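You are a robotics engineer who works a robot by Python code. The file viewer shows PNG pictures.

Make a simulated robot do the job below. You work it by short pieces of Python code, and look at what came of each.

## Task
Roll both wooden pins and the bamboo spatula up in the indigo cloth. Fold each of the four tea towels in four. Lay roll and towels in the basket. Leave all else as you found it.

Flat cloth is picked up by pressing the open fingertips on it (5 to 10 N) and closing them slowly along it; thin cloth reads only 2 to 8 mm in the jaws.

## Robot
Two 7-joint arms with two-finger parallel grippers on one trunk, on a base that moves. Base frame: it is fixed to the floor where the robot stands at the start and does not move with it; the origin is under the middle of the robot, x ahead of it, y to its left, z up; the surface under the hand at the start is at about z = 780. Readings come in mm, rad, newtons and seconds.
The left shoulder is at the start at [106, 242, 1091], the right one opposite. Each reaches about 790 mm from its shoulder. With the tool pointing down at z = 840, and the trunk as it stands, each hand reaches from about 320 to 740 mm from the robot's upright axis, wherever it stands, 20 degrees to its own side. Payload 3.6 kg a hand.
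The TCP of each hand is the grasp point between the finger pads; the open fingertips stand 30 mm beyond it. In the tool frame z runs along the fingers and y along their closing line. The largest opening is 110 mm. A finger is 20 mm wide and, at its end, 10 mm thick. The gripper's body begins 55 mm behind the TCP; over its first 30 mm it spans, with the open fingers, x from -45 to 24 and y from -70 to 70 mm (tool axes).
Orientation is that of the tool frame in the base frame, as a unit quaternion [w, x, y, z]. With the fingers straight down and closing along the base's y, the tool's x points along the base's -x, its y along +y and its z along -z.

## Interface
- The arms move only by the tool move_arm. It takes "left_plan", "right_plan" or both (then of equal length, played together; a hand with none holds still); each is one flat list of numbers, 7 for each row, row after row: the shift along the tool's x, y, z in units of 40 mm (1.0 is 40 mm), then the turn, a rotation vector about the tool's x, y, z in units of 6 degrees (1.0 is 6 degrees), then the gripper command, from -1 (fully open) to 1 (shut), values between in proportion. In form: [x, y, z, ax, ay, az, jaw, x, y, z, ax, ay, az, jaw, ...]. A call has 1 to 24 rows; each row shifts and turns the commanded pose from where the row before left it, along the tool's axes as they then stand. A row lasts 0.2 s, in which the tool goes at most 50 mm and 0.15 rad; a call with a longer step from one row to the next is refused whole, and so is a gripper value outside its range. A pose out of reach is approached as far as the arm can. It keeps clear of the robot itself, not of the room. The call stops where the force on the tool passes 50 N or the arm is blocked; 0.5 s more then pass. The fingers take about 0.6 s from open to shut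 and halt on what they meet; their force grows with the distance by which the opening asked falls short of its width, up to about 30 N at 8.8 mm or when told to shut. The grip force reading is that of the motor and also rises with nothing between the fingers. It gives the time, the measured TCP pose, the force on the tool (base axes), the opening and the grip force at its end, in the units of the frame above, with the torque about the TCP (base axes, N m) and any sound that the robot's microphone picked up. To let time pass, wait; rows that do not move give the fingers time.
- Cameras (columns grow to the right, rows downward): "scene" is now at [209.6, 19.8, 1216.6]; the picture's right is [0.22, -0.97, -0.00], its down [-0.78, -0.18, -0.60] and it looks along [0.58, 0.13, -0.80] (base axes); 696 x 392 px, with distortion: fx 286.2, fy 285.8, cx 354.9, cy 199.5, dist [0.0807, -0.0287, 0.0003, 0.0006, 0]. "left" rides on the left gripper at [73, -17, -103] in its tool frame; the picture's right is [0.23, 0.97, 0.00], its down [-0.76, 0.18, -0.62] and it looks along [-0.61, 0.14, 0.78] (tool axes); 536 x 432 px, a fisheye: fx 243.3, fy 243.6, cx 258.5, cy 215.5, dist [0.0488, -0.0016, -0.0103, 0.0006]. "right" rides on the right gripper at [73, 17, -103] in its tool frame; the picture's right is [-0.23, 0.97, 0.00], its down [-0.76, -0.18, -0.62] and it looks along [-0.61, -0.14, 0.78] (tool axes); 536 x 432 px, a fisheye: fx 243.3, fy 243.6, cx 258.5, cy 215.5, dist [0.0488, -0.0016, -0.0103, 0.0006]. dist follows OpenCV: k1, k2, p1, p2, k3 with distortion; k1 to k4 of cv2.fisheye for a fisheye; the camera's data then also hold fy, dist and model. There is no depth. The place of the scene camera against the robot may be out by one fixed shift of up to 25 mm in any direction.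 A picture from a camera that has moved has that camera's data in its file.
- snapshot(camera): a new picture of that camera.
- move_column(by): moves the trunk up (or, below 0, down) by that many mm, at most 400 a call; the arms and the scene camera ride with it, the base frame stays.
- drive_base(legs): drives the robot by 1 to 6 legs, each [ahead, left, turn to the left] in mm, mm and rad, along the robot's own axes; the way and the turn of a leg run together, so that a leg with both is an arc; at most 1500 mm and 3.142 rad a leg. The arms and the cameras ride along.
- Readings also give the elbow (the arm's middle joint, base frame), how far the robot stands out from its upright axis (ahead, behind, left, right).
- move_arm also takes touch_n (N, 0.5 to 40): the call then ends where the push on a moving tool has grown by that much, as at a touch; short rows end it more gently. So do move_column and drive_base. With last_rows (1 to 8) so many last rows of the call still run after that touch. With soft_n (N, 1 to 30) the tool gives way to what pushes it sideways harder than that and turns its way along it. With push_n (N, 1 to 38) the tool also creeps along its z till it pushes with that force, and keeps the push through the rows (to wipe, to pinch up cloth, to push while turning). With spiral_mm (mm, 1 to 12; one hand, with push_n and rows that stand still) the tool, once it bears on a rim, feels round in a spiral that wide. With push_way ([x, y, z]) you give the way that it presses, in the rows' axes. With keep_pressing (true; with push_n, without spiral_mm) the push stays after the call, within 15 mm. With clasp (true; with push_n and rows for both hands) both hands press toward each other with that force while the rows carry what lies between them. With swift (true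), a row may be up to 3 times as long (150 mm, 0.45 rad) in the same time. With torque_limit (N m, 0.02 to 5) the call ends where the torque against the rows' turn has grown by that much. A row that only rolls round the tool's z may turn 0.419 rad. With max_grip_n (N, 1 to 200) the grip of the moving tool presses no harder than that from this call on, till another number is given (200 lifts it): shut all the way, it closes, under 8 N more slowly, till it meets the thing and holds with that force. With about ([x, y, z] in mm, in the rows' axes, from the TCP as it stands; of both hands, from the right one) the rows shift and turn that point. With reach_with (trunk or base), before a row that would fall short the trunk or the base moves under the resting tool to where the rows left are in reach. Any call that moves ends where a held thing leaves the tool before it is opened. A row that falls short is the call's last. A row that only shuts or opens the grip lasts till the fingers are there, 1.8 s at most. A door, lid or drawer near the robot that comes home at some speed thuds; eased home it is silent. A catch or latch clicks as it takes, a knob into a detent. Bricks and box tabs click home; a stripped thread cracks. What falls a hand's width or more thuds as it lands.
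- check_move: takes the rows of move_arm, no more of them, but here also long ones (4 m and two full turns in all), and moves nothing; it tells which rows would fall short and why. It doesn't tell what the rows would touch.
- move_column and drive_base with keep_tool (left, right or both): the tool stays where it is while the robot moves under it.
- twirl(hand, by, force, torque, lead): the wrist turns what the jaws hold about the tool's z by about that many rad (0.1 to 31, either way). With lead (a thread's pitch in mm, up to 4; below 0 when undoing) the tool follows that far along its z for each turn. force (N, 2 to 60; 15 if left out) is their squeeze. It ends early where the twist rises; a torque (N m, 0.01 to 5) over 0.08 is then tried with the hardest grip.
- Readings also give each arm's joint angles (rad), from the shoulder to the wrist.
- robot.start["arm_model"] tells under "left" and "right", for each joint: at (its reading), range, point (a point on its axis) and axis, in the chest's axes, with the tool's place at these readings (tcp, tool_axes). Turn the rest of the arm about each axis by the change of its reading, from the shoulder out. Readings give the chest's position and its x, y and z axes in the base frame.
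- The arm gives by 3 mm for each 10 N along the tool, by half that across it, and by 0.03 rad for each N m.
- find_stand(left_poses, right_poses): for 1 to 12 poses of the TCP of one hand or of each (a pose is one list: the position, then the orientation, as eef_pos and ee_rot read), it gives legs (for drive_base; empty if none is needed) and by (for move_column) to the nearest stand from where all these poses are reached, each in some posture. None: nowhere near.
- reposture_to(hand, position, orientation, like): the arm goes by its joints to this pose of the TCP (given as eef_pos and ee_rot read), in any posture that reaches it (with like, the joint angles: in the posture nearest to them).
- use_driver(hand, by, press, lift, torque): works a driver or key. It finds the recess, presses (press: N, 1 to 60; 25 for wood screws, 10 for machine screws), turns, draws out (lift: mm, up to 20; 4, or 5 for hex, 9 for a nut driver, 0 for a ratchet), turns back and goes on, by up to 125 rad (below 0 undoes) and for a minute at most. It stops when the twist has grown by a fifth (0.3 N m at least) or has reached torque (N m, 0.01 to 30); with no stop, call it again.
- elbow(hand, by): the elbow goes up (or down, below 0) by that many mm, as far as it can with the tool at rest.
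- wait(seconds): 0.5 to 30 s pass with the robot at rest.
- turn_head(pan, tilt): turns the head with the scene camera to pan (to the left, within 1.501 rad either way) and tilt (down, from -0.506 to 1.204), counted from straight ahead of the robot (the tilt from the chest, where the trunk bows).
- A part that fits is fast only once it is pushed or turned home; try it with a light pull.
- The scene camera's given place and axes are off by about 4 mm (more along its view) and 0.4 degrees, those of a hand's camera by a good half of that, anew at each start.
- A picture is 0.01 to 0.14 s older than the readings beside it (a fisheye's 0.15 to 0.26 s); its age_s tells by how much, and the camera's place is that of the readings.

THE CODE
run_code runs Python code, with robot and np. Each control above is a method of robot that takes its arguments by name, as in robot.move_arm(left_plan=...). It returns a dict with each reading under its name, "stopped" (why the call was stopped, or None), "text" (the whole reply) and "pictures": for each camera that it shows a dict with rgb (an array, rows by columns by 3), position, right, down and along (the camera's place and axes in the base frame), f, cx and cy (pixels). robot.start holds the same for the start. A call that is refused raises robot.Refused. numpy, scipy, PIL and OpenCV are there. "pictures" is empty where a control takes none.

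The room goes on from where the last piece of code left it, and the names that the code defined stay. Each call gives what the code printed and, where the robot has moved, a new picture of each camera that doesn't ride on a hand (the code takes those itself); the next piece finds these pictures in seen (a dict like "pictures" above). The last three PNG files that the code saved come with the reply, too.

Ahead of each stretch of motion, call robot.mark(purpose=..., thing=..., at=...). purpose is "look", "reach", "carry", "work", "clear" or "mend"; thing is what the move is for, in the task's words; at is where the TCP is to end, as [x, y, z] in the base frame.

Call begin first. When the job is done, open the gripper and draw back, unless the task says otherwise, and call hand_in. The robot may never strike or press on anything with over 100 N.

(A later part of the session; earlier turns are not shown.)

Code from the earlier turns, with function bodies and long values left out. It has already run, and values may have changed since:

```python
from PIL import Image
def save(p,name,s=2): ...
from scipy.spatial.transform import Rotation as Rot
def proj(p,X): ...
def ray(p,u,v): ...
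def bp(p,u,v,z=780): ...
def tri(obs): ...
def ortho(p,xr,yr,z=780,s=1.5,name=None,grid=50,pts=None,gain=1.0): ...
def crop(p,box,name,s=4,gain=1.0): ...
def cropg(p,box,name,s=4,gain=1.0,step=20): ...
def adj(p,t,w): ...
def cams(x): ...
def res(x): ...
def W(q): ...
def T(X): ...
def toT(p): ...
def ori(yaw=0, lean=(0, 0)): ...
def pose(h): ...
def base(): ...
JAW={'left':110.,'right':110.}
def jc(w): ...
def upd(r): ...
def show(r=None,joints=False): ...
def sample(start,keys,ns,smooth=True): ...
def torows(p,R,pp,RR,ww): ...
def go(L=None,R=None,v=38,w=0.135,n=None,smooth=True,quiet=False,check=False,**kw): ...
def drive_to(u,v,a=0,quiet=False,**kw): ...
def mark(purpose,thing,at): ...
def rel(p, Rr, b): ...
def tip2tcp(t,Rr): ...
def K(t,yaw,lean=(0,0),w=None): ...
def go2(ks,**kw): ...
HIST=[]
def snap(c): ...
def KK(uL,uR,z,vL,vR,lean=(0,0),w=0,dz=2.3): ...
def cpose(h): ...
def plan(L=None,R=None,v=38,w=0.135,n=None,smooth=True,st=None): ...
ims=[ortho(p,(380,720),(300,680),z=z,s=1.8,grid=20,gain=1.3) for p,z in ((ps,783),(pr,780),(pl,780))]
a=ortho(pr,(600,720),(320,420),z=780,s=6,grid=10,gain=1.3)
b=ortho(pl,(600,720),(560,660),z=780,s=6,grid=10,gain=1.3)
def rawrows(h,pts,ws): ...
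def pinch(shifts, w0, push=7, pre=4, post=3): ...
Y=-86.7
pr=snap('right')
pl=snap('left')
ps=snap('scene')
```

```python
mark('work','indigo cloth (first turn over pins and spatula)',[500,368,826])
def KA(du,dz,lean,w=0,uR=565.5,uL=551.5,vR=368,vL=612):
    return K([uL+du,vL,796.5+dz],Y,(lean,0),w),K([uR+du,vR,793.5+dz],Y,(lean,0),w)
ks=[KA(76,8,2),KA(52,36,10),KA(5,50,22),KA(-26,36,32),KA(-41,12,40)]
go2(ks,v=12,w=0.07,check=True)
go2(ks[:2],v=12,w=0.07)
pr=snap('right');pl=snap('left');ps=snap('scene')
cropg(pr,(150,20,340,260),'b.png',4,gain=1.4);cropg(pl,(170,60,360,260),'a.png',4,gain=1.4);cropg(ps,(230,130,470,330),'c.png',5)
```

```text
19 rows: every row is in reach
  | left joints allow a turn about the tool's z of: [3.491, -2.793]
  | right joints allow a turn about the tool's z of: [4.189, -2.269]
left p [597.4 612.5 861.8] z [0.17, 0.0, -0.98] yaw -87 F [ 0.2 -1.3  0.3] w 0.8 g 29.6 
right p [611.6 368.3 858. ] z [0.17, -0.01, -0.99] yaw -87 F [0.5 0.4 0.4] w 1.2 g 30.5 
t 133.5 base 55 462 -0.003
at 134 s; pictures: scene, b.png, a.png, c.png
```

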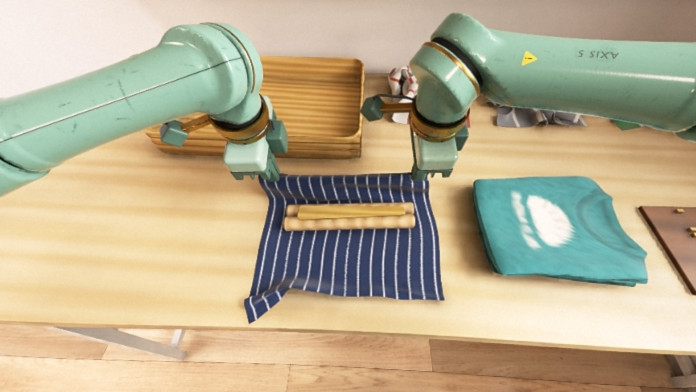

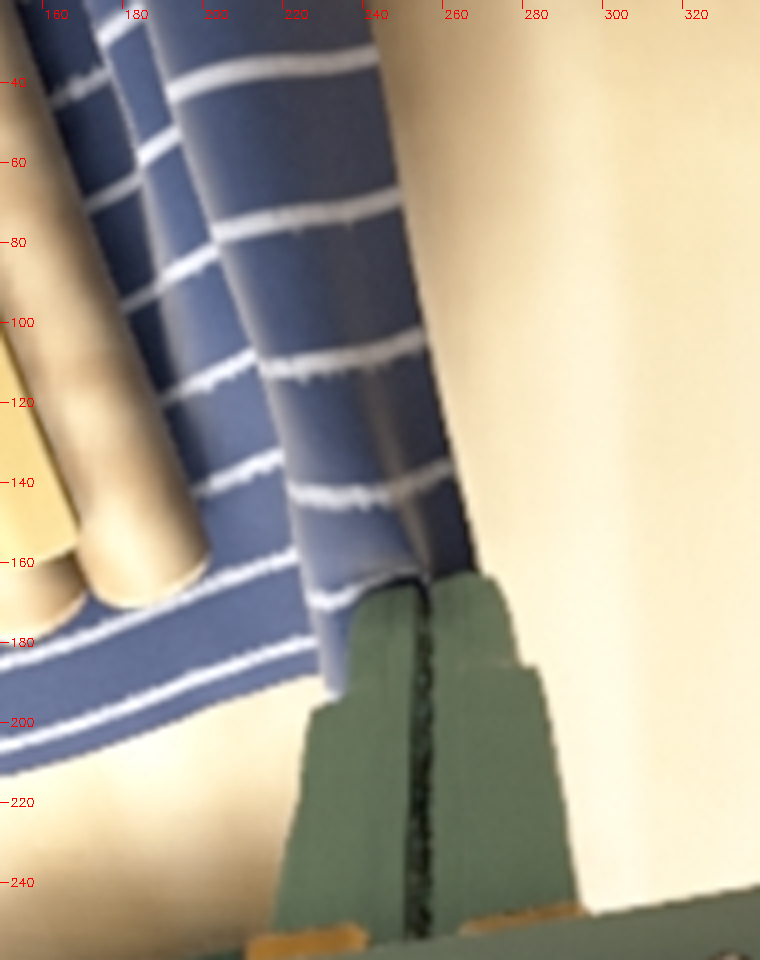

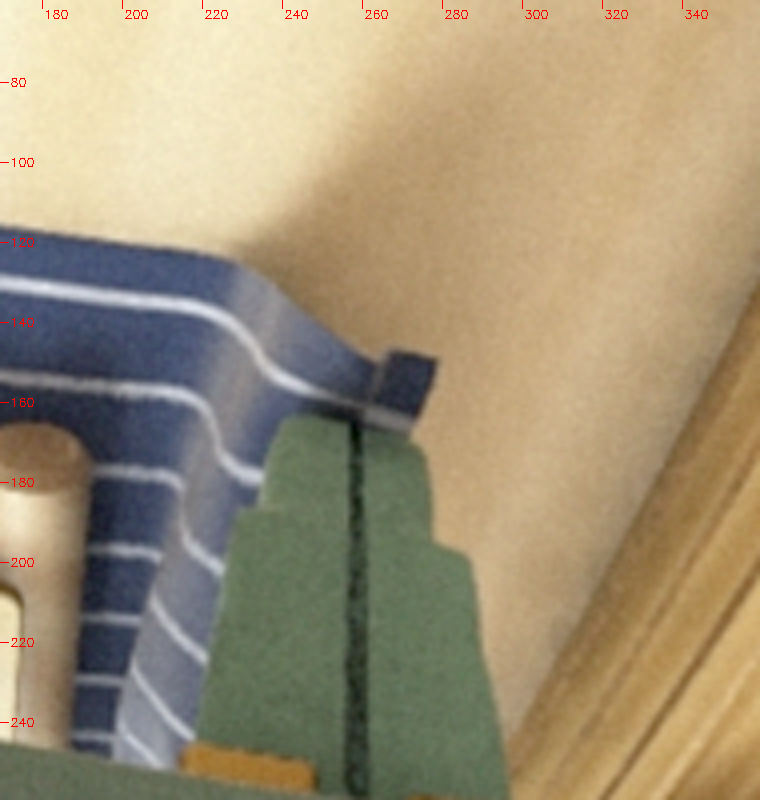

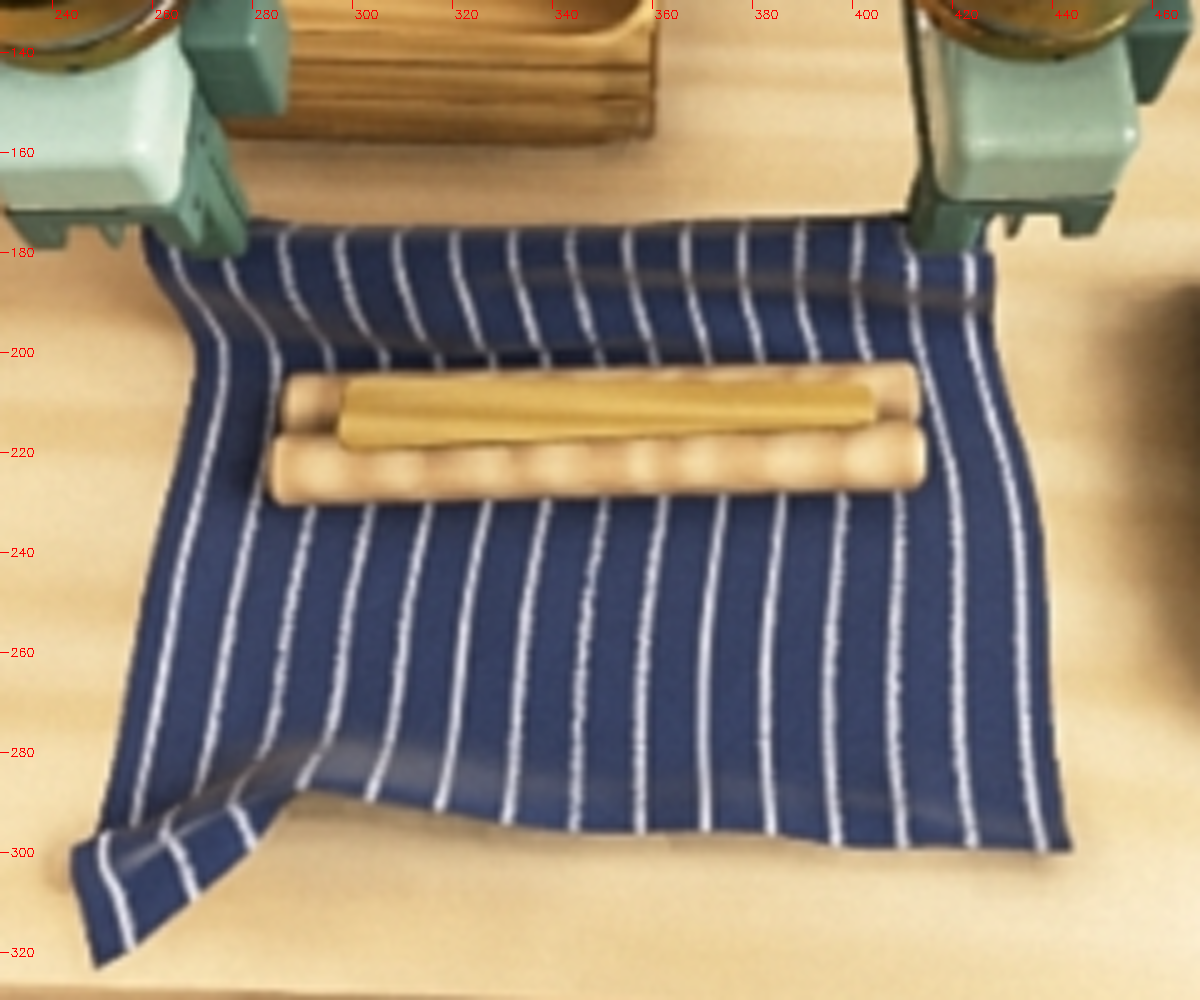

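```python
ks=[KA(8,60,22),KA(-30,42,33),KA(-47,6,42)]
go2(ks,v=13,w=0.07)
pr=snap('right');pl=snap('left');ps=snap('scene')
save(pr,'b.png');save(pl,'a.png');cropg(ps,(200,130,500,330),'c.png',5)
```

```text
| left joints allow a turn about the tool's z of: [4.363, -3.665]
  | right joints allow a turn about the tool's z of: [0.0, 0.0]
left p [484.6 611.7 824.4] z [0.67, -0.0, -0.74] yaw -85 F [-0.  -1.5  0.1] w 0.8 g 30.0 
right p [498.3 369.1 822.9] z [0.67, -0.0, -0.74] yaw -86 F [ 1.1 -0.3  0.3] w 1.2 g 30.5 
t 136.9 base 55 462 -0.003
at 137 s; pictures: scene, b.png, a.png, c.png
```

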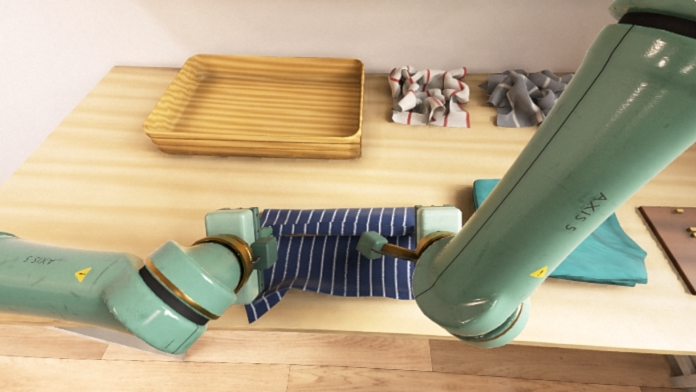

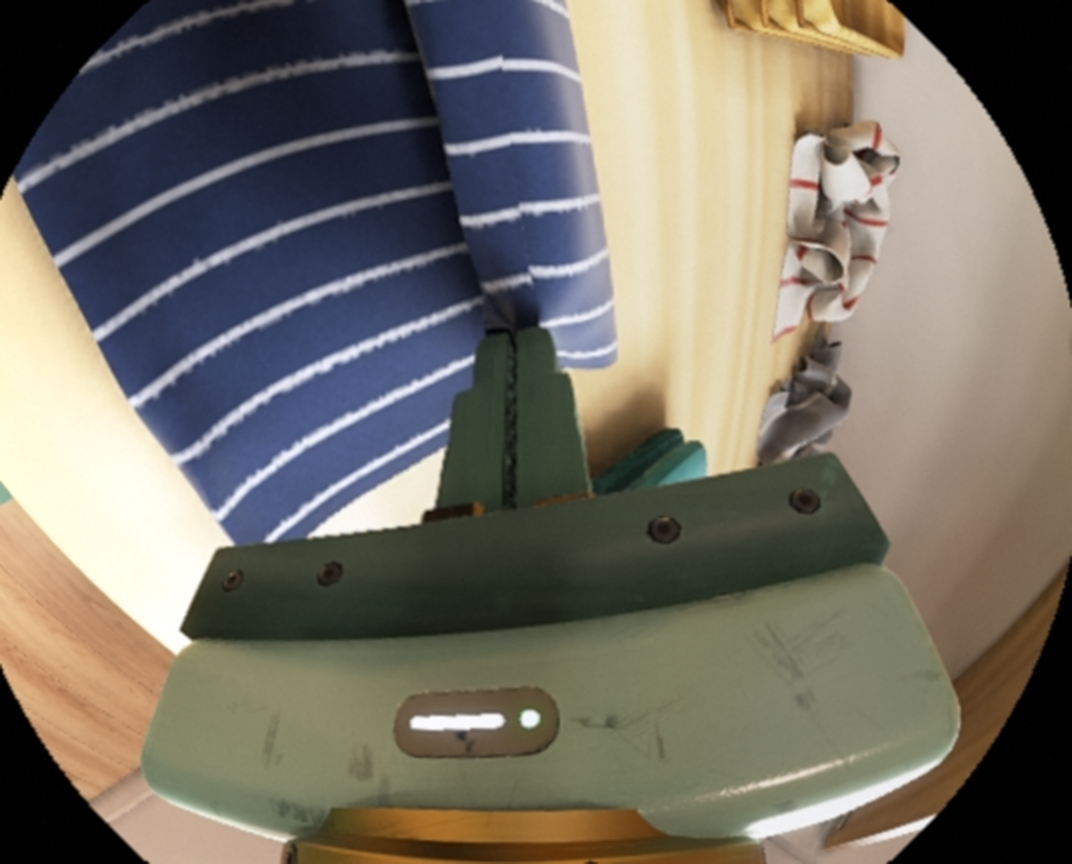

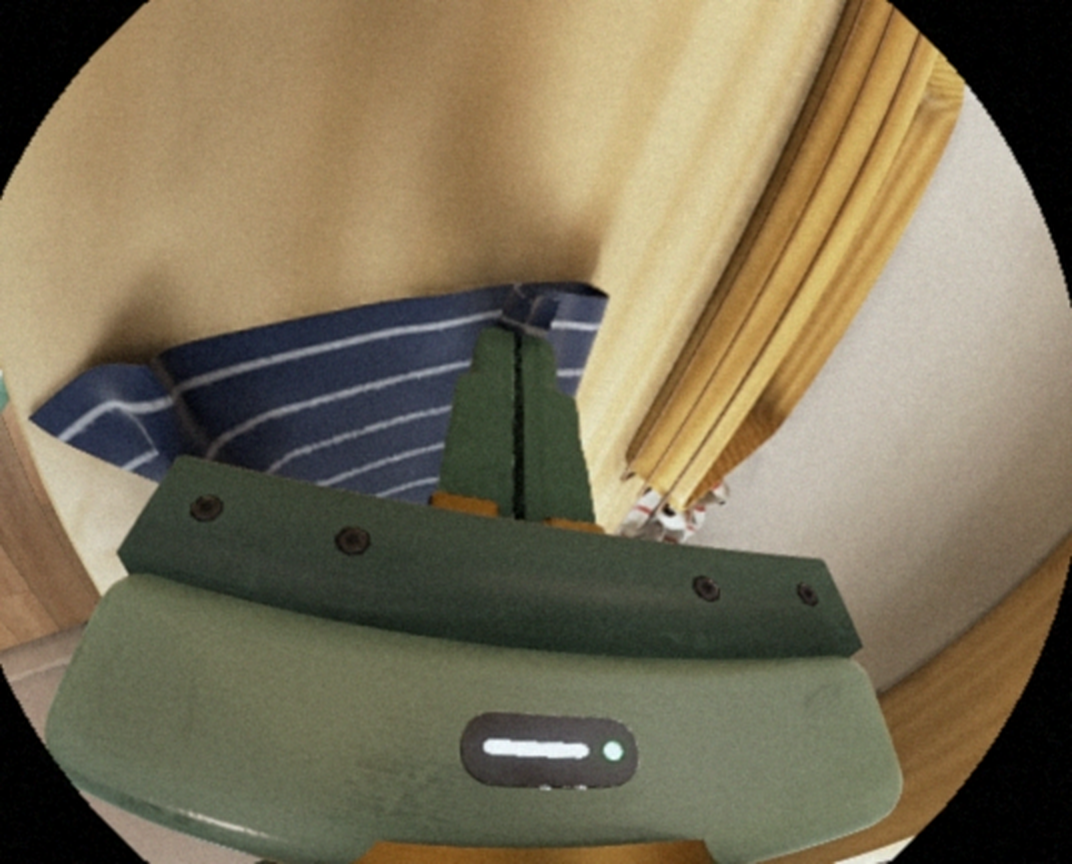

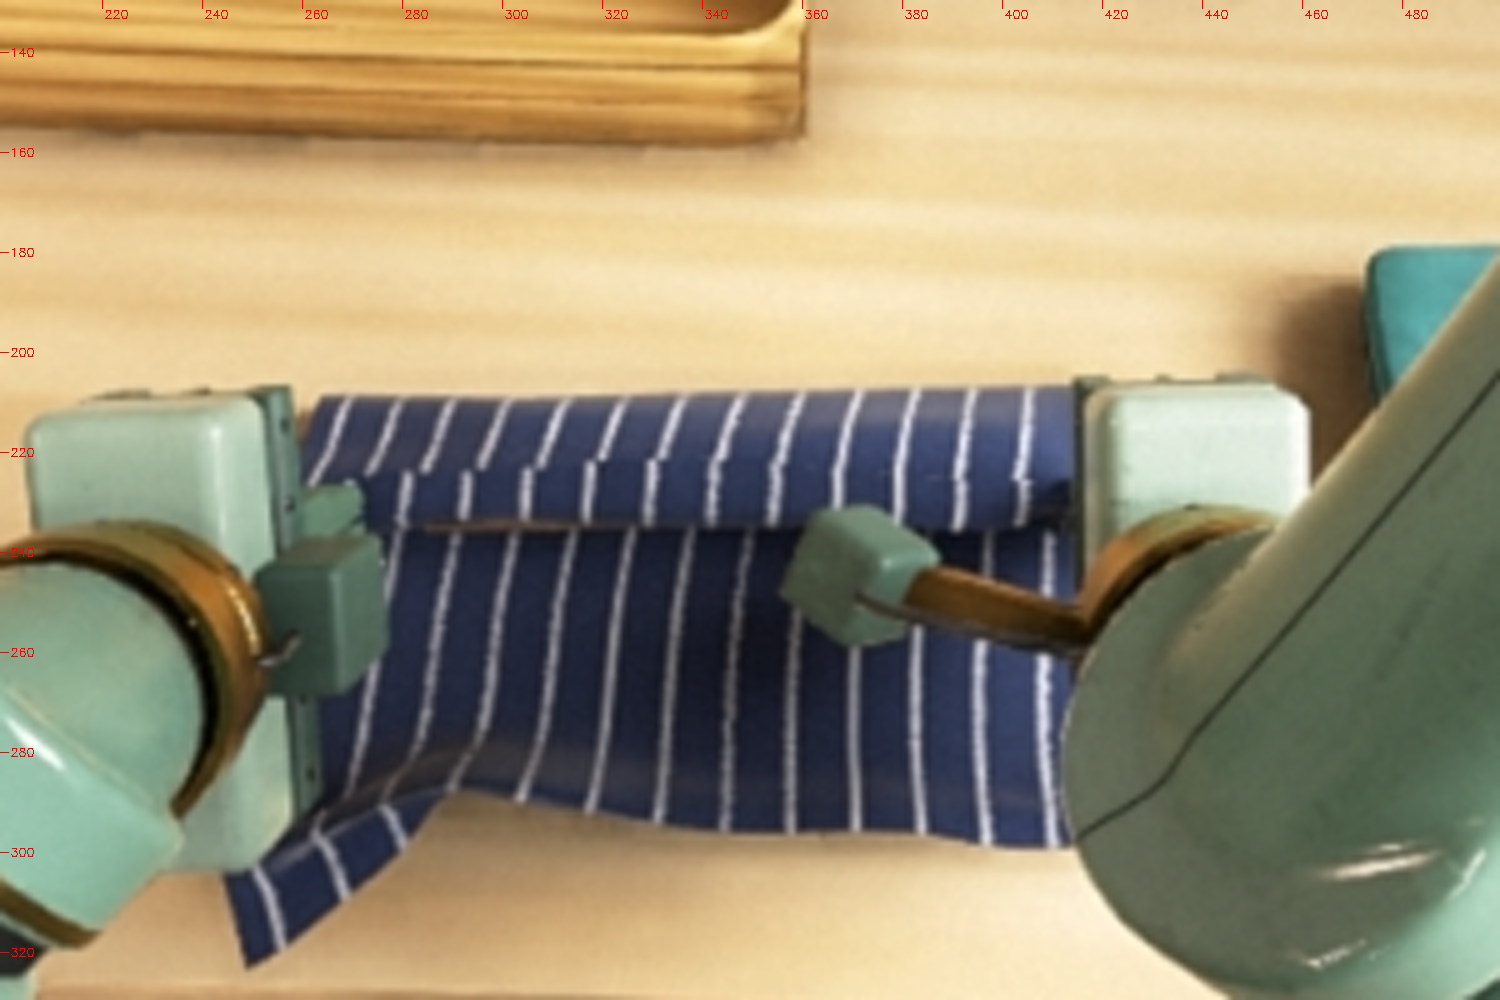

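```python
mark('clear','indigo cloth',[450,365,850])
go2([KA(-50,5,42,w=14),KA(-74,26,34,w=20)],v=10,w=0.09,n=[3,None],quiet=True)
mark('reach','near edge of the indigo cloth',[440,360,850])
go(L=[K([432,600,826],-90,w=24)],R=[K([445,362,824],-90,w=24)],v=12,w=0.11)
show(joints=True)
pr=snap('right');pl=snap('left');ps=snap('scene')
save(pr,'b.png');save(pl,'a.png');cropg(ps,(200,130,500,330),'c.png',5)
```

```text
| left joints allow a turn about the tool's z of: [4.189, -2.443]
  | right joints allow a turn about the tool's z of: [3.84, -2.793]
left p [432.  600.4 855.5] z [0.0, -0.01, -1.0] yaw -90 F [ 0.3 -0.2  0.2] w 23.8 g 0.0 
right p [444.2 362.1 853.9] z [-0.0, -0.0, -1.0] yaw -90 F [ 0.3 -0.2  0.1] w 23.6 g 0.0 
t 139.9 base 55 462 -0.003
left p [432.  600.4 855.5] z [0.0, -0.01, -1.0] yaw -90 F [ 0.3 -0.2  0.2] w 23.8 g 0.0 [1.49, 0.73, -1.42, 2.34, 2.05, -2.08, 0.7]
right p [444.2 362.1 853.9] z [-0.0, -0.0, -1.0] yaw -90 F [ 0.3 -0.2  0.1] w 23.6 g 0.0 [2.34, 0.32, -2.3, 2.22, -1.7, 1.01, -0.18]
t 139.9 base 55 462 -0.003
at 140 s; pictures: scene, b.png, a.png, c.png
```

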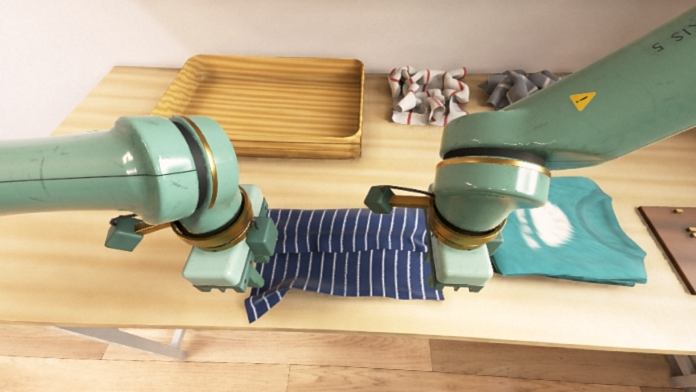

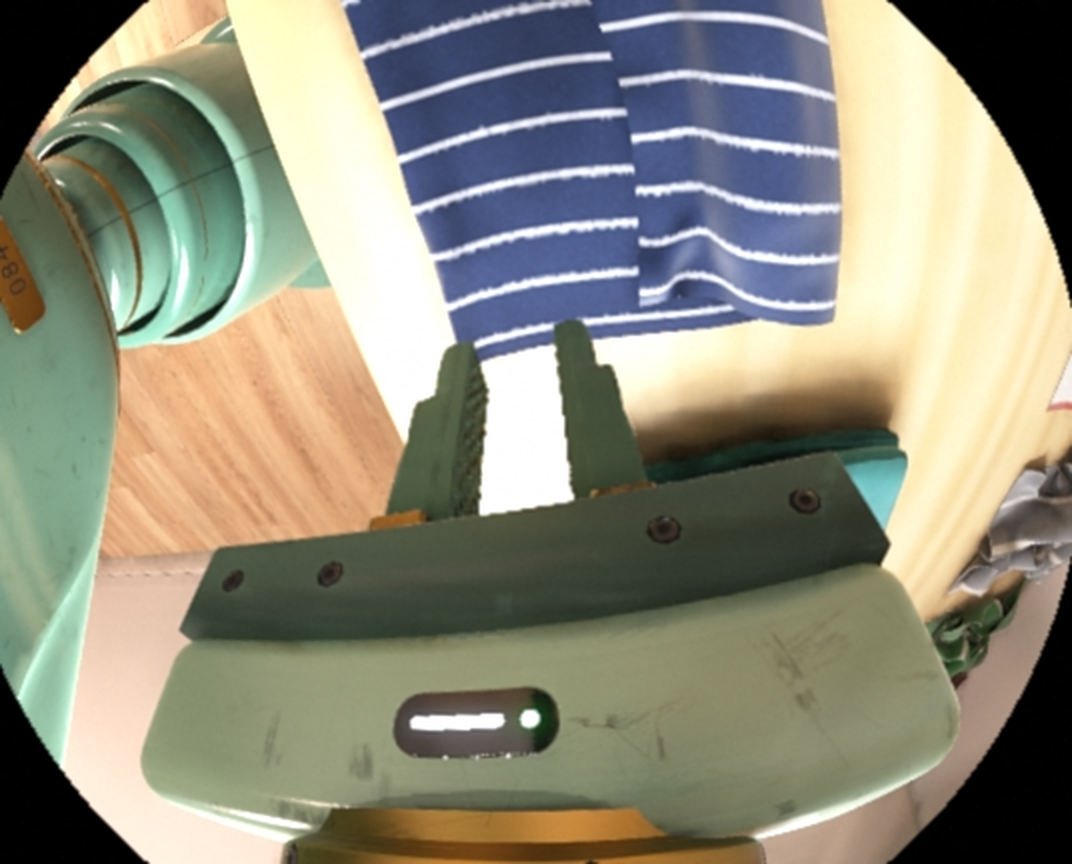

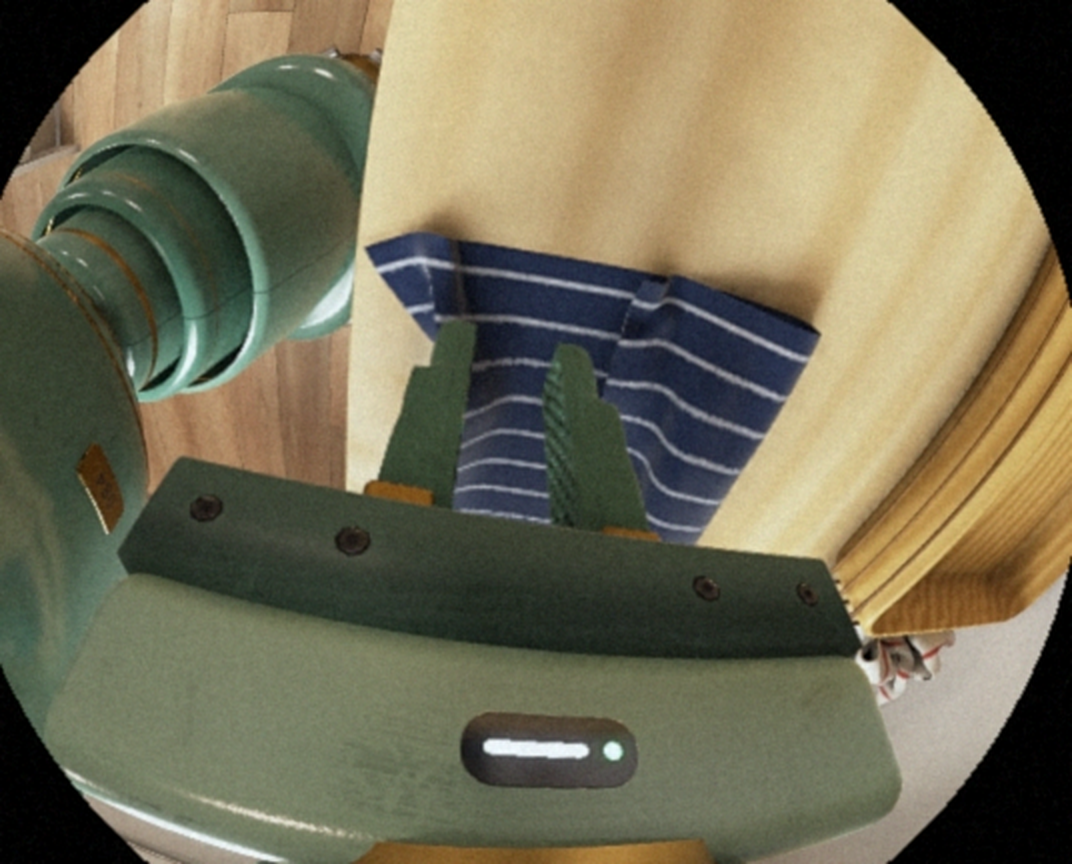

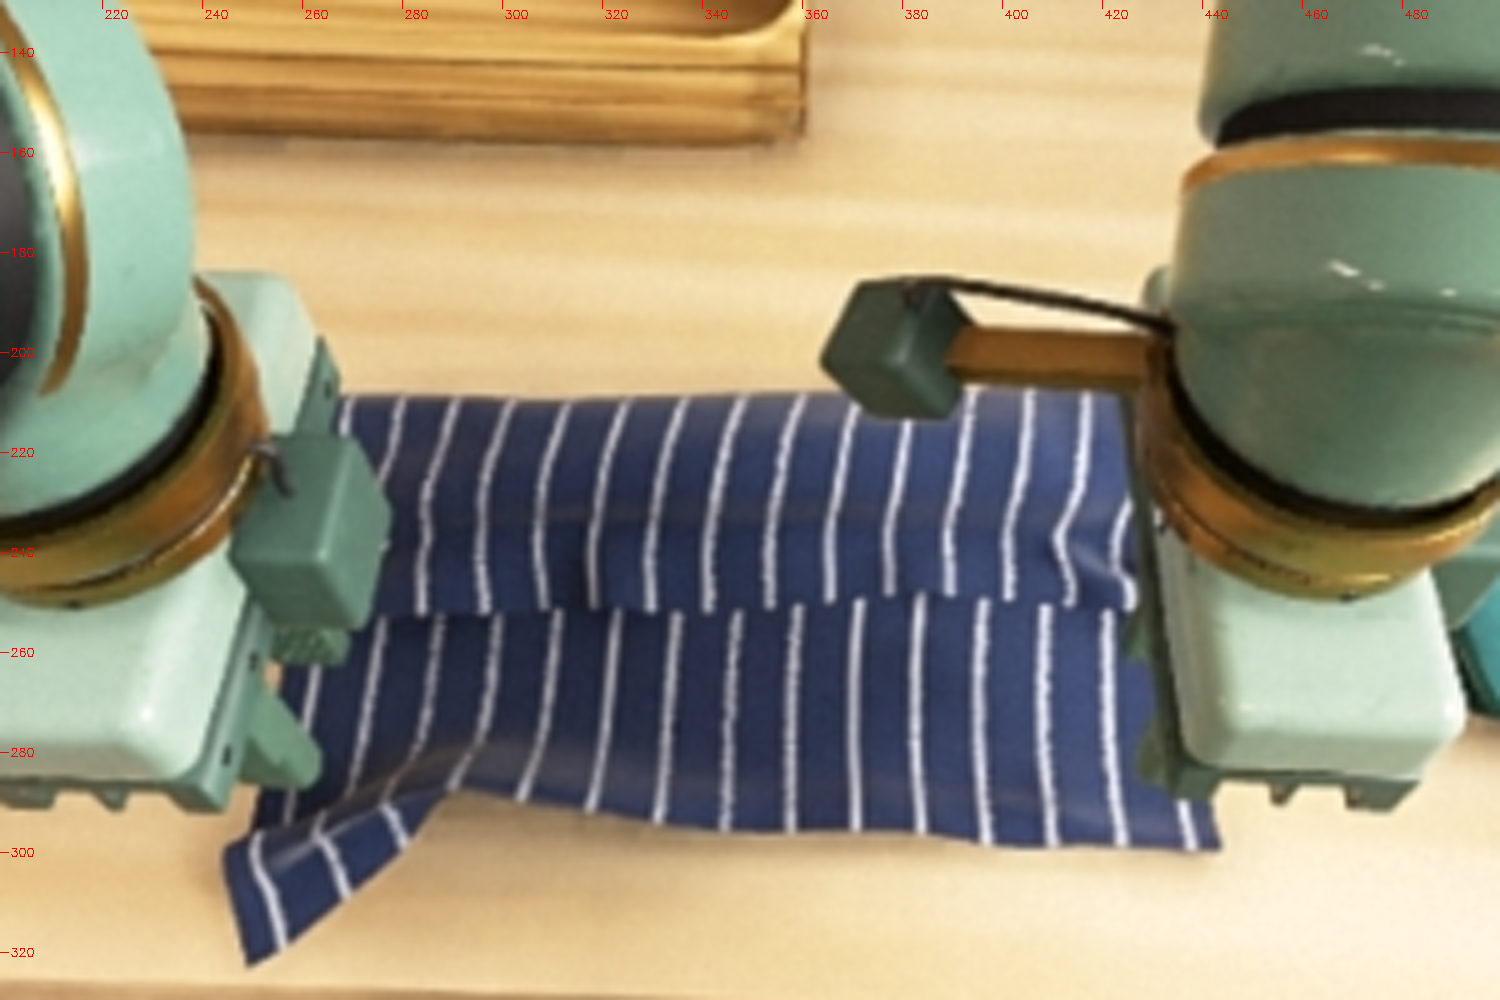

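```python
a=ortho(pr,(360,600),(320,470),z=781,s=4,grid=10,gain=1.4);b=ortho(pl,(360,600),(520,670),z=781,s=4,grid=10,gain=1.4)
Image.fromarray(np.hstack([b,a])).save('o2.png')
a=ortho(pr,(460,600),(320,470),z=797,s=4,grid=10,gain=1.4);b=ortho(pl,(460,600),(520,670),z=797,s=4,grid=10,gain=1.4)
Image.fromarray(np.hstack([b,a])).save('o3.png')
```

```text
at 140 s; pictures: o2.png, o3.png
```

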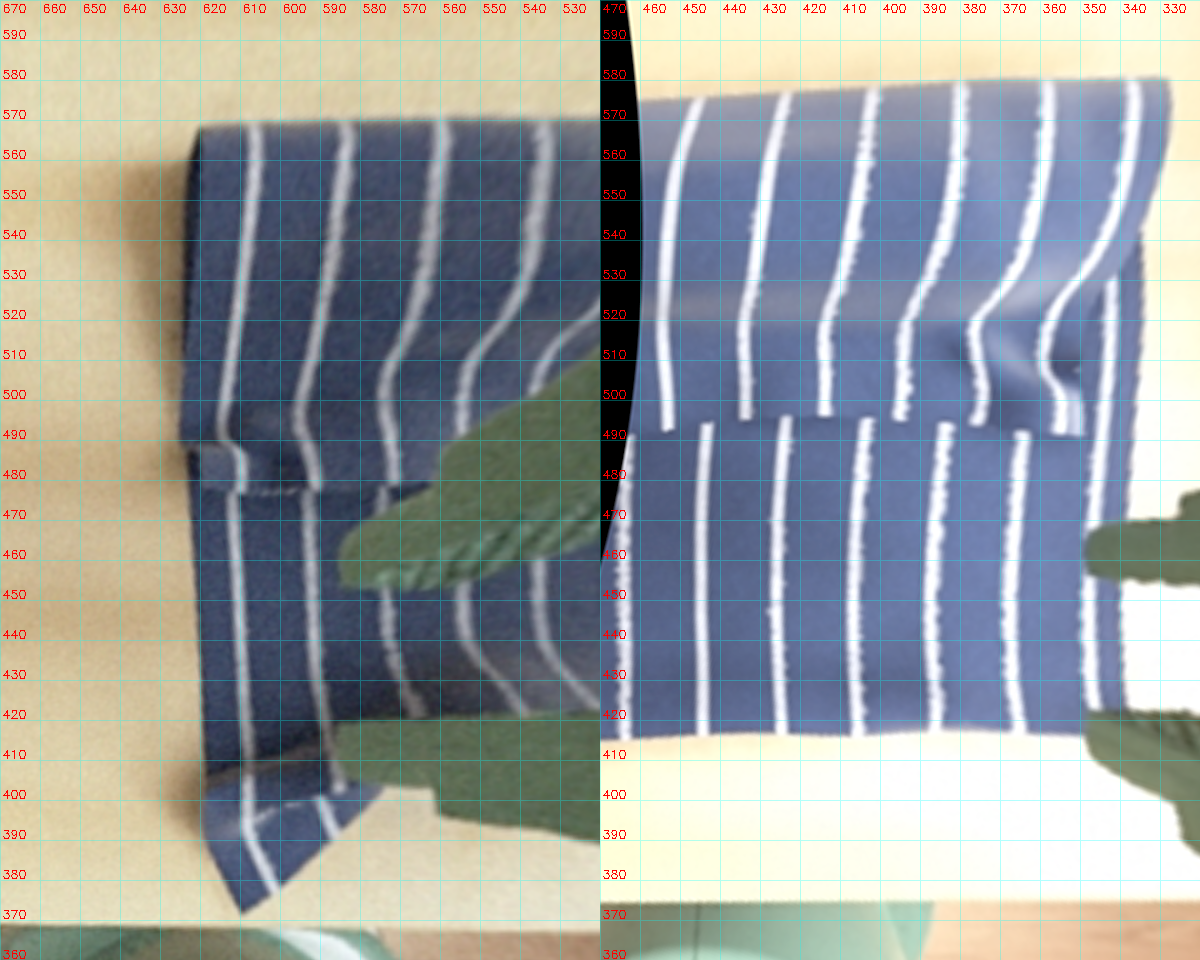

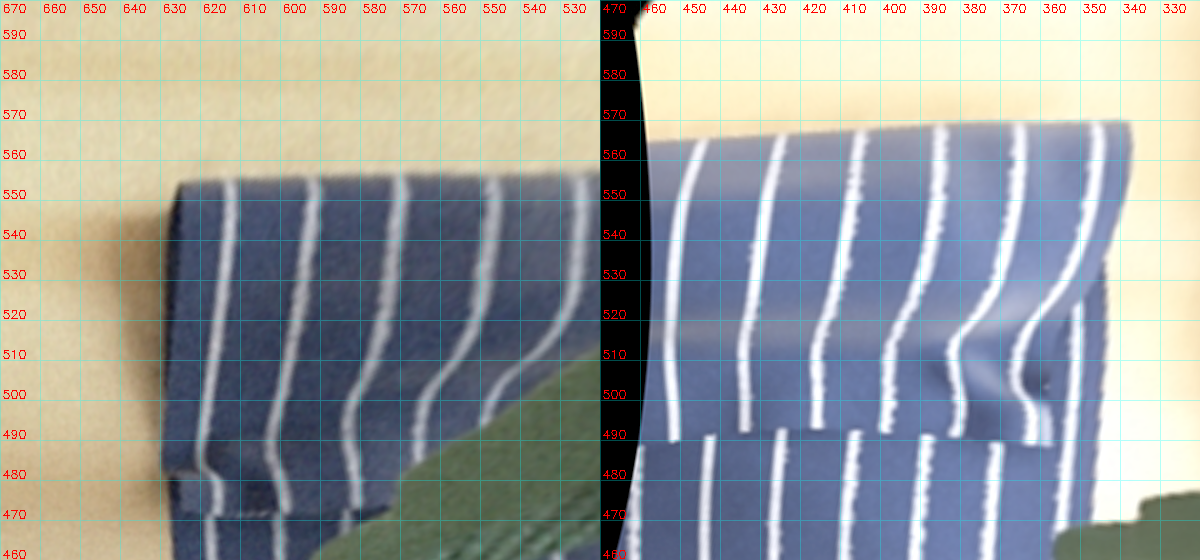

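```python
for i,(c,t,p) in enumerate(HIST): print(i,c,t,p['position'])
sel=[i for i,(c,t,p) in enumerate(HIST) if abs(t-127.6)<0.1]
ims=[ortho(HIST[i][2],(660,1040),(440,920),z=835,s=1.3,grid=20,gain=1.2) for i in sel]
Image.fromarray(np.hstack(ims)).save('o2.png')
```

```text
0 right 94.2 [564.4 467.7 943.7]
1 left 94.2 [528.3 643.1 941.9]
2 scene 94.2 [ 231.   383.4 1211.6]
3 right 98.1 [515.3 424.8 916.1]
4 left 98.1 [473.5 677.6 918.9]
5 scene 98.1 [ 231.1  383.4 1211.6]
6 right 99.9 [486.7 427.1 919. ]
7 left 99.9 [424.1 679.4 920.4]
8 scene 99.9 [ 230.5  383.4 1212.4]
9 right 104.7 [456.5 441.9 920.5]
10 left 104.7 [424.7 658.6 922.5]
11 scene 104.7 [ 230.7  383.6 1212.4]
12 right 110.8 [483.5 559.  954.7]
13 scene 110.8 [ 231.1  383.4 1211.2]
14 right 119.9 [479.4 559.9 915.8]
15 scene 119.9 [ 231.   383.5 1211.5]
16 right 127.6 [658.9 443.6 975.2]
17 left 127.6 [622.2 678.7 978. ]
18 scene 127.6 [ 289.9  456.8 1211.7]
19 right 131.6 [665.  441.7 914.3]
20 left 131.6 [616.3 684.6 917.2]
21 scene 131.6 [ 288.9  456.3 1211.8]
22 right 133.5 [608.  442.7 961.4]
23 left 133.5 [558.8 684.8 958.4]
24 scene 133.5 [ 290.   456.3 1211.6]
25 right 136.9 [439.8 442.9 907.9]
26 left 136.9 [400.6 684.  886.4]
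27 scene 136.9 [ 289.3  456.3 1212.3]
28 right 139.9 [461.3 435.4 956.9]
29 left 139.9 [415.4 674.4 957.2]
30 scene 139.9 [ 289.   456.4 1212.9]
at 140 s; pictures: o2.png
```

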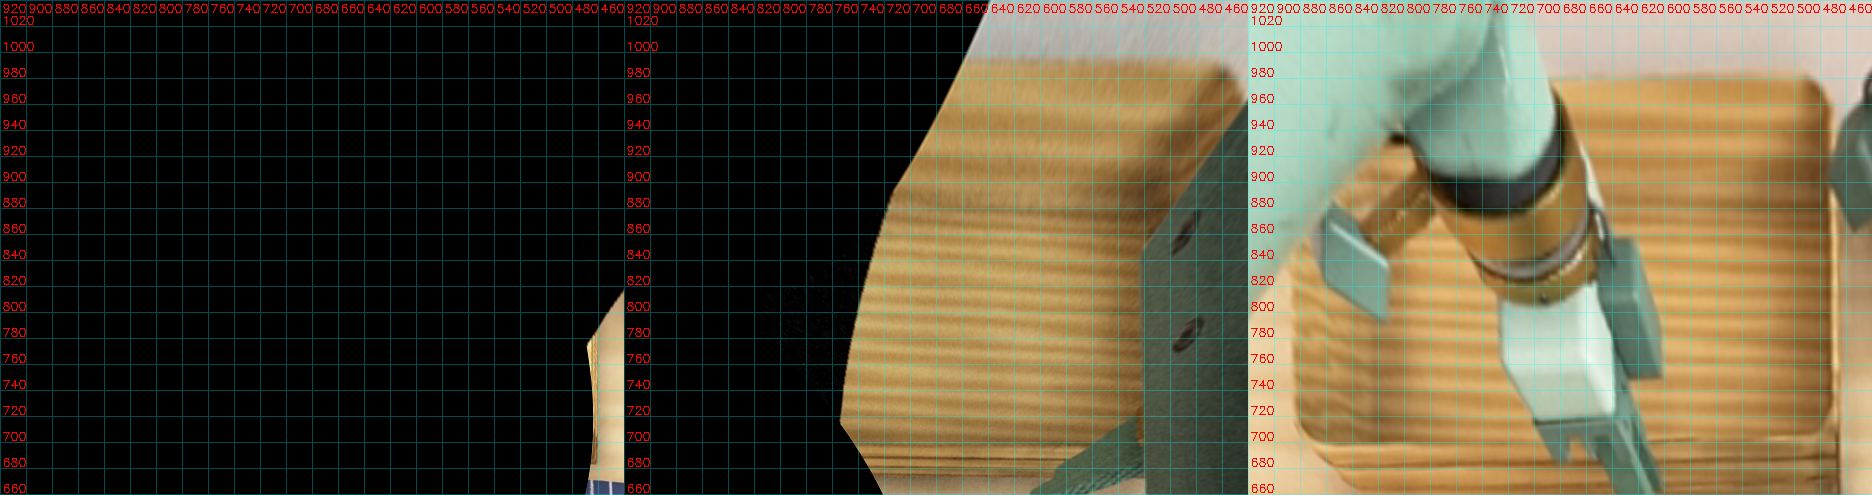

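```python
go(L=[K([404,603,812],-90,w=26),K([398,604,786.5],-90,w=26)],R=[K([436,365,806],-90,w=26),K([434,365,785.5],-90,w=26)],v=[14,7],quiet=True)
pinch({'left':[10,0,0],'right':[10,0,0]},26)
mark('work','indigo cloth (outer turn of the roll)',[595,365,822])
def KB(du,dz,lean,w=0,uR=530,uL=515,vR=365,vL=604):
    return K([uL+du,vL,796+dz],-90,(lean,0),w),K([uR+du,vR,793.5+dz],-90,(lean,0),w)
ks=[KB(-88,10,-1),KB(-70,42,-5),KB(-20,66,-12),KB(28,48,-20),KB(50,2,-25)]
go2(ks,v=13,w=0.07,check=True)
go2(ks[:2],v=13,w=0.07)
pr=snap('right');pl=snap('left');ps=snap('scene')
save(pr,'b.png');save(pl,'a.png');cropg(ps,(200,130,500,330),'c.png',5)
```

```text
| left joints allow a turn about the tool's z of: [4.014, -2.269]
  | right joints allow a turn about the tool's z of: [3.84, -2.967]
left p [406.9 603.4 812.3] z [-0.0, -0.0, -1.0] yaw -90 F [-1.3 -0.5  6.4] w 1.8 g 29.9 
right p [443.2 365.8 811.9] z [-0.0, 0.0, -1.0] yaw -90 F [-1.5  0.4  6.9] w 1.8 g 29.2 
t 144.3 base 55 462 -0.003
21 rows: every row is in reach
  | left joints allow a turn about the tool's z of: [4.014, -2.967]
  | right joints allow a turn about the tool's z of: [3.316, -2.443]
left p [448.4 604.  868.4] z [-0.08, 0.0, -1.0] yaw -90 F [-0.2 -0.4  0.2] w 1.8 g 29.6 
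right p [463.6 365.  866.1] z [-0.09, -0.0, -1.0] yaw -90 F [ 0.1 -0.2 -0.3] w 1.8 g 30.1 
t 146.0 base 55 462 -0.003
at 146 s; pictures: scene, b.png, a.png, c.png
```

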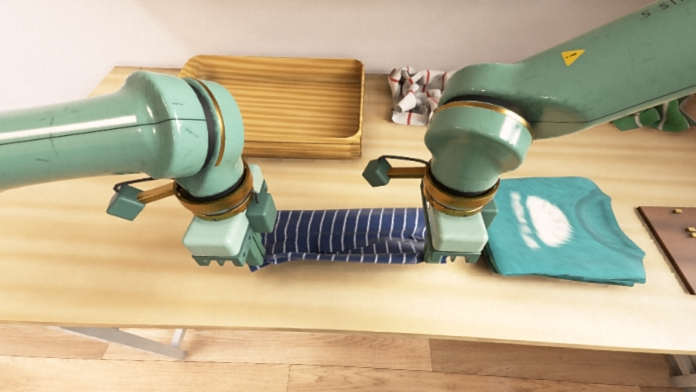

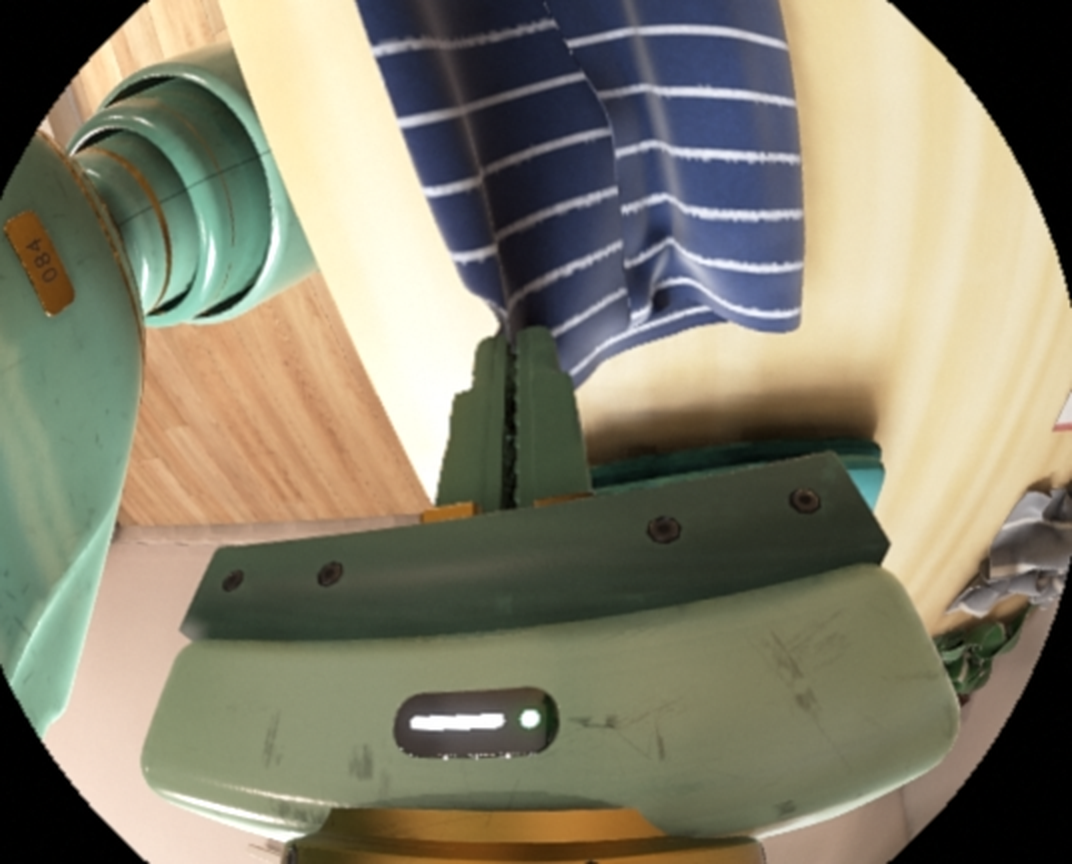

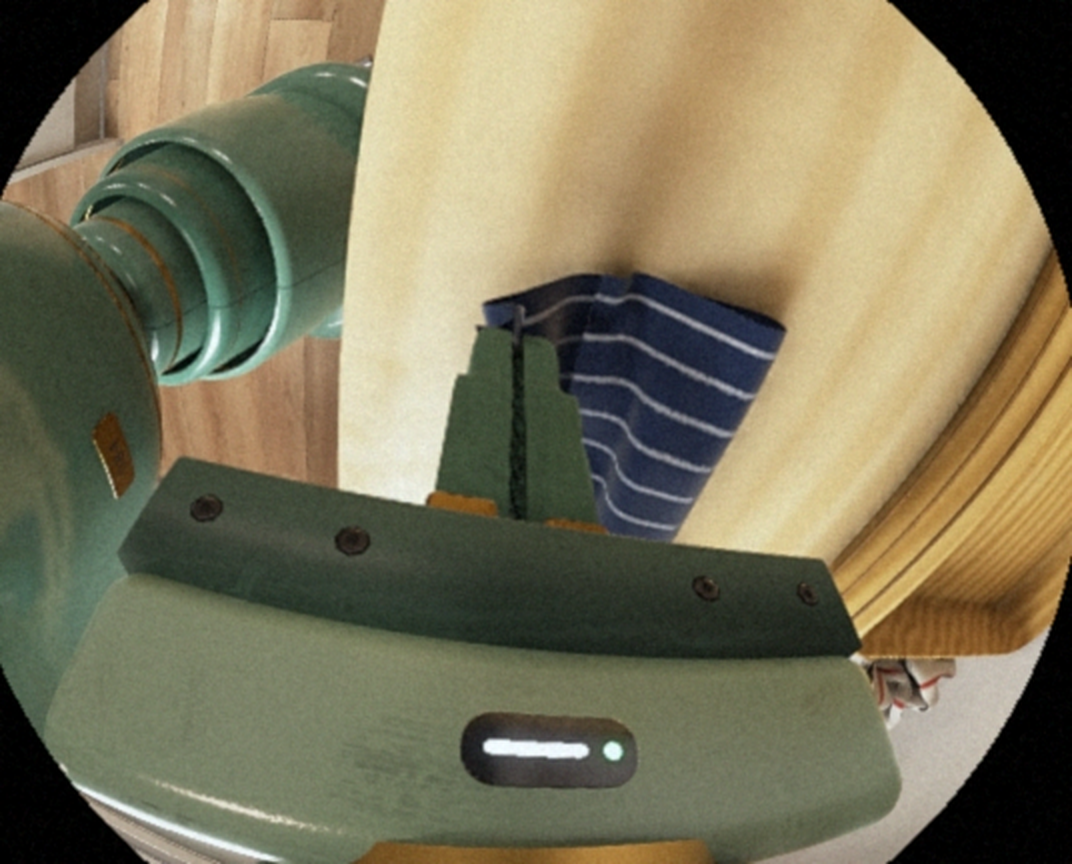

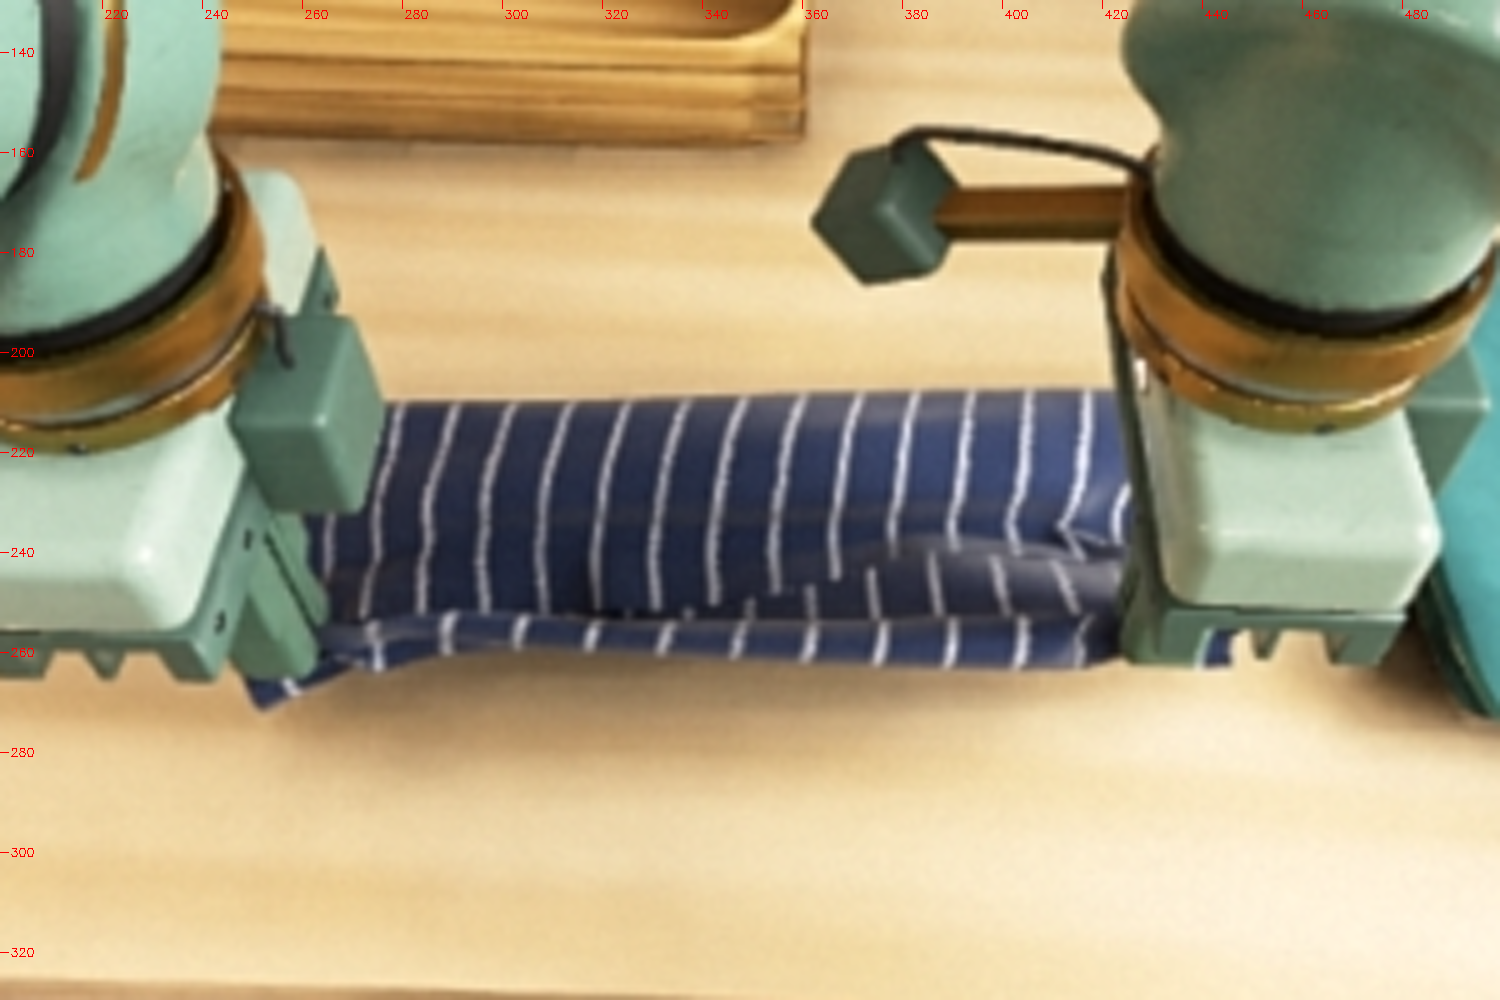

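```python
cropg(pr,(160,0,420,220),'b.png',5,gain=1.8);cropg(pl,(210,110,400,280),'a.png',6,gain=1.9);cropg(ps,(240,215,460,285),'c.png',8,gain=1.9)
```

```text
at 146 s; pictures: b.png, a.png, c.png
```

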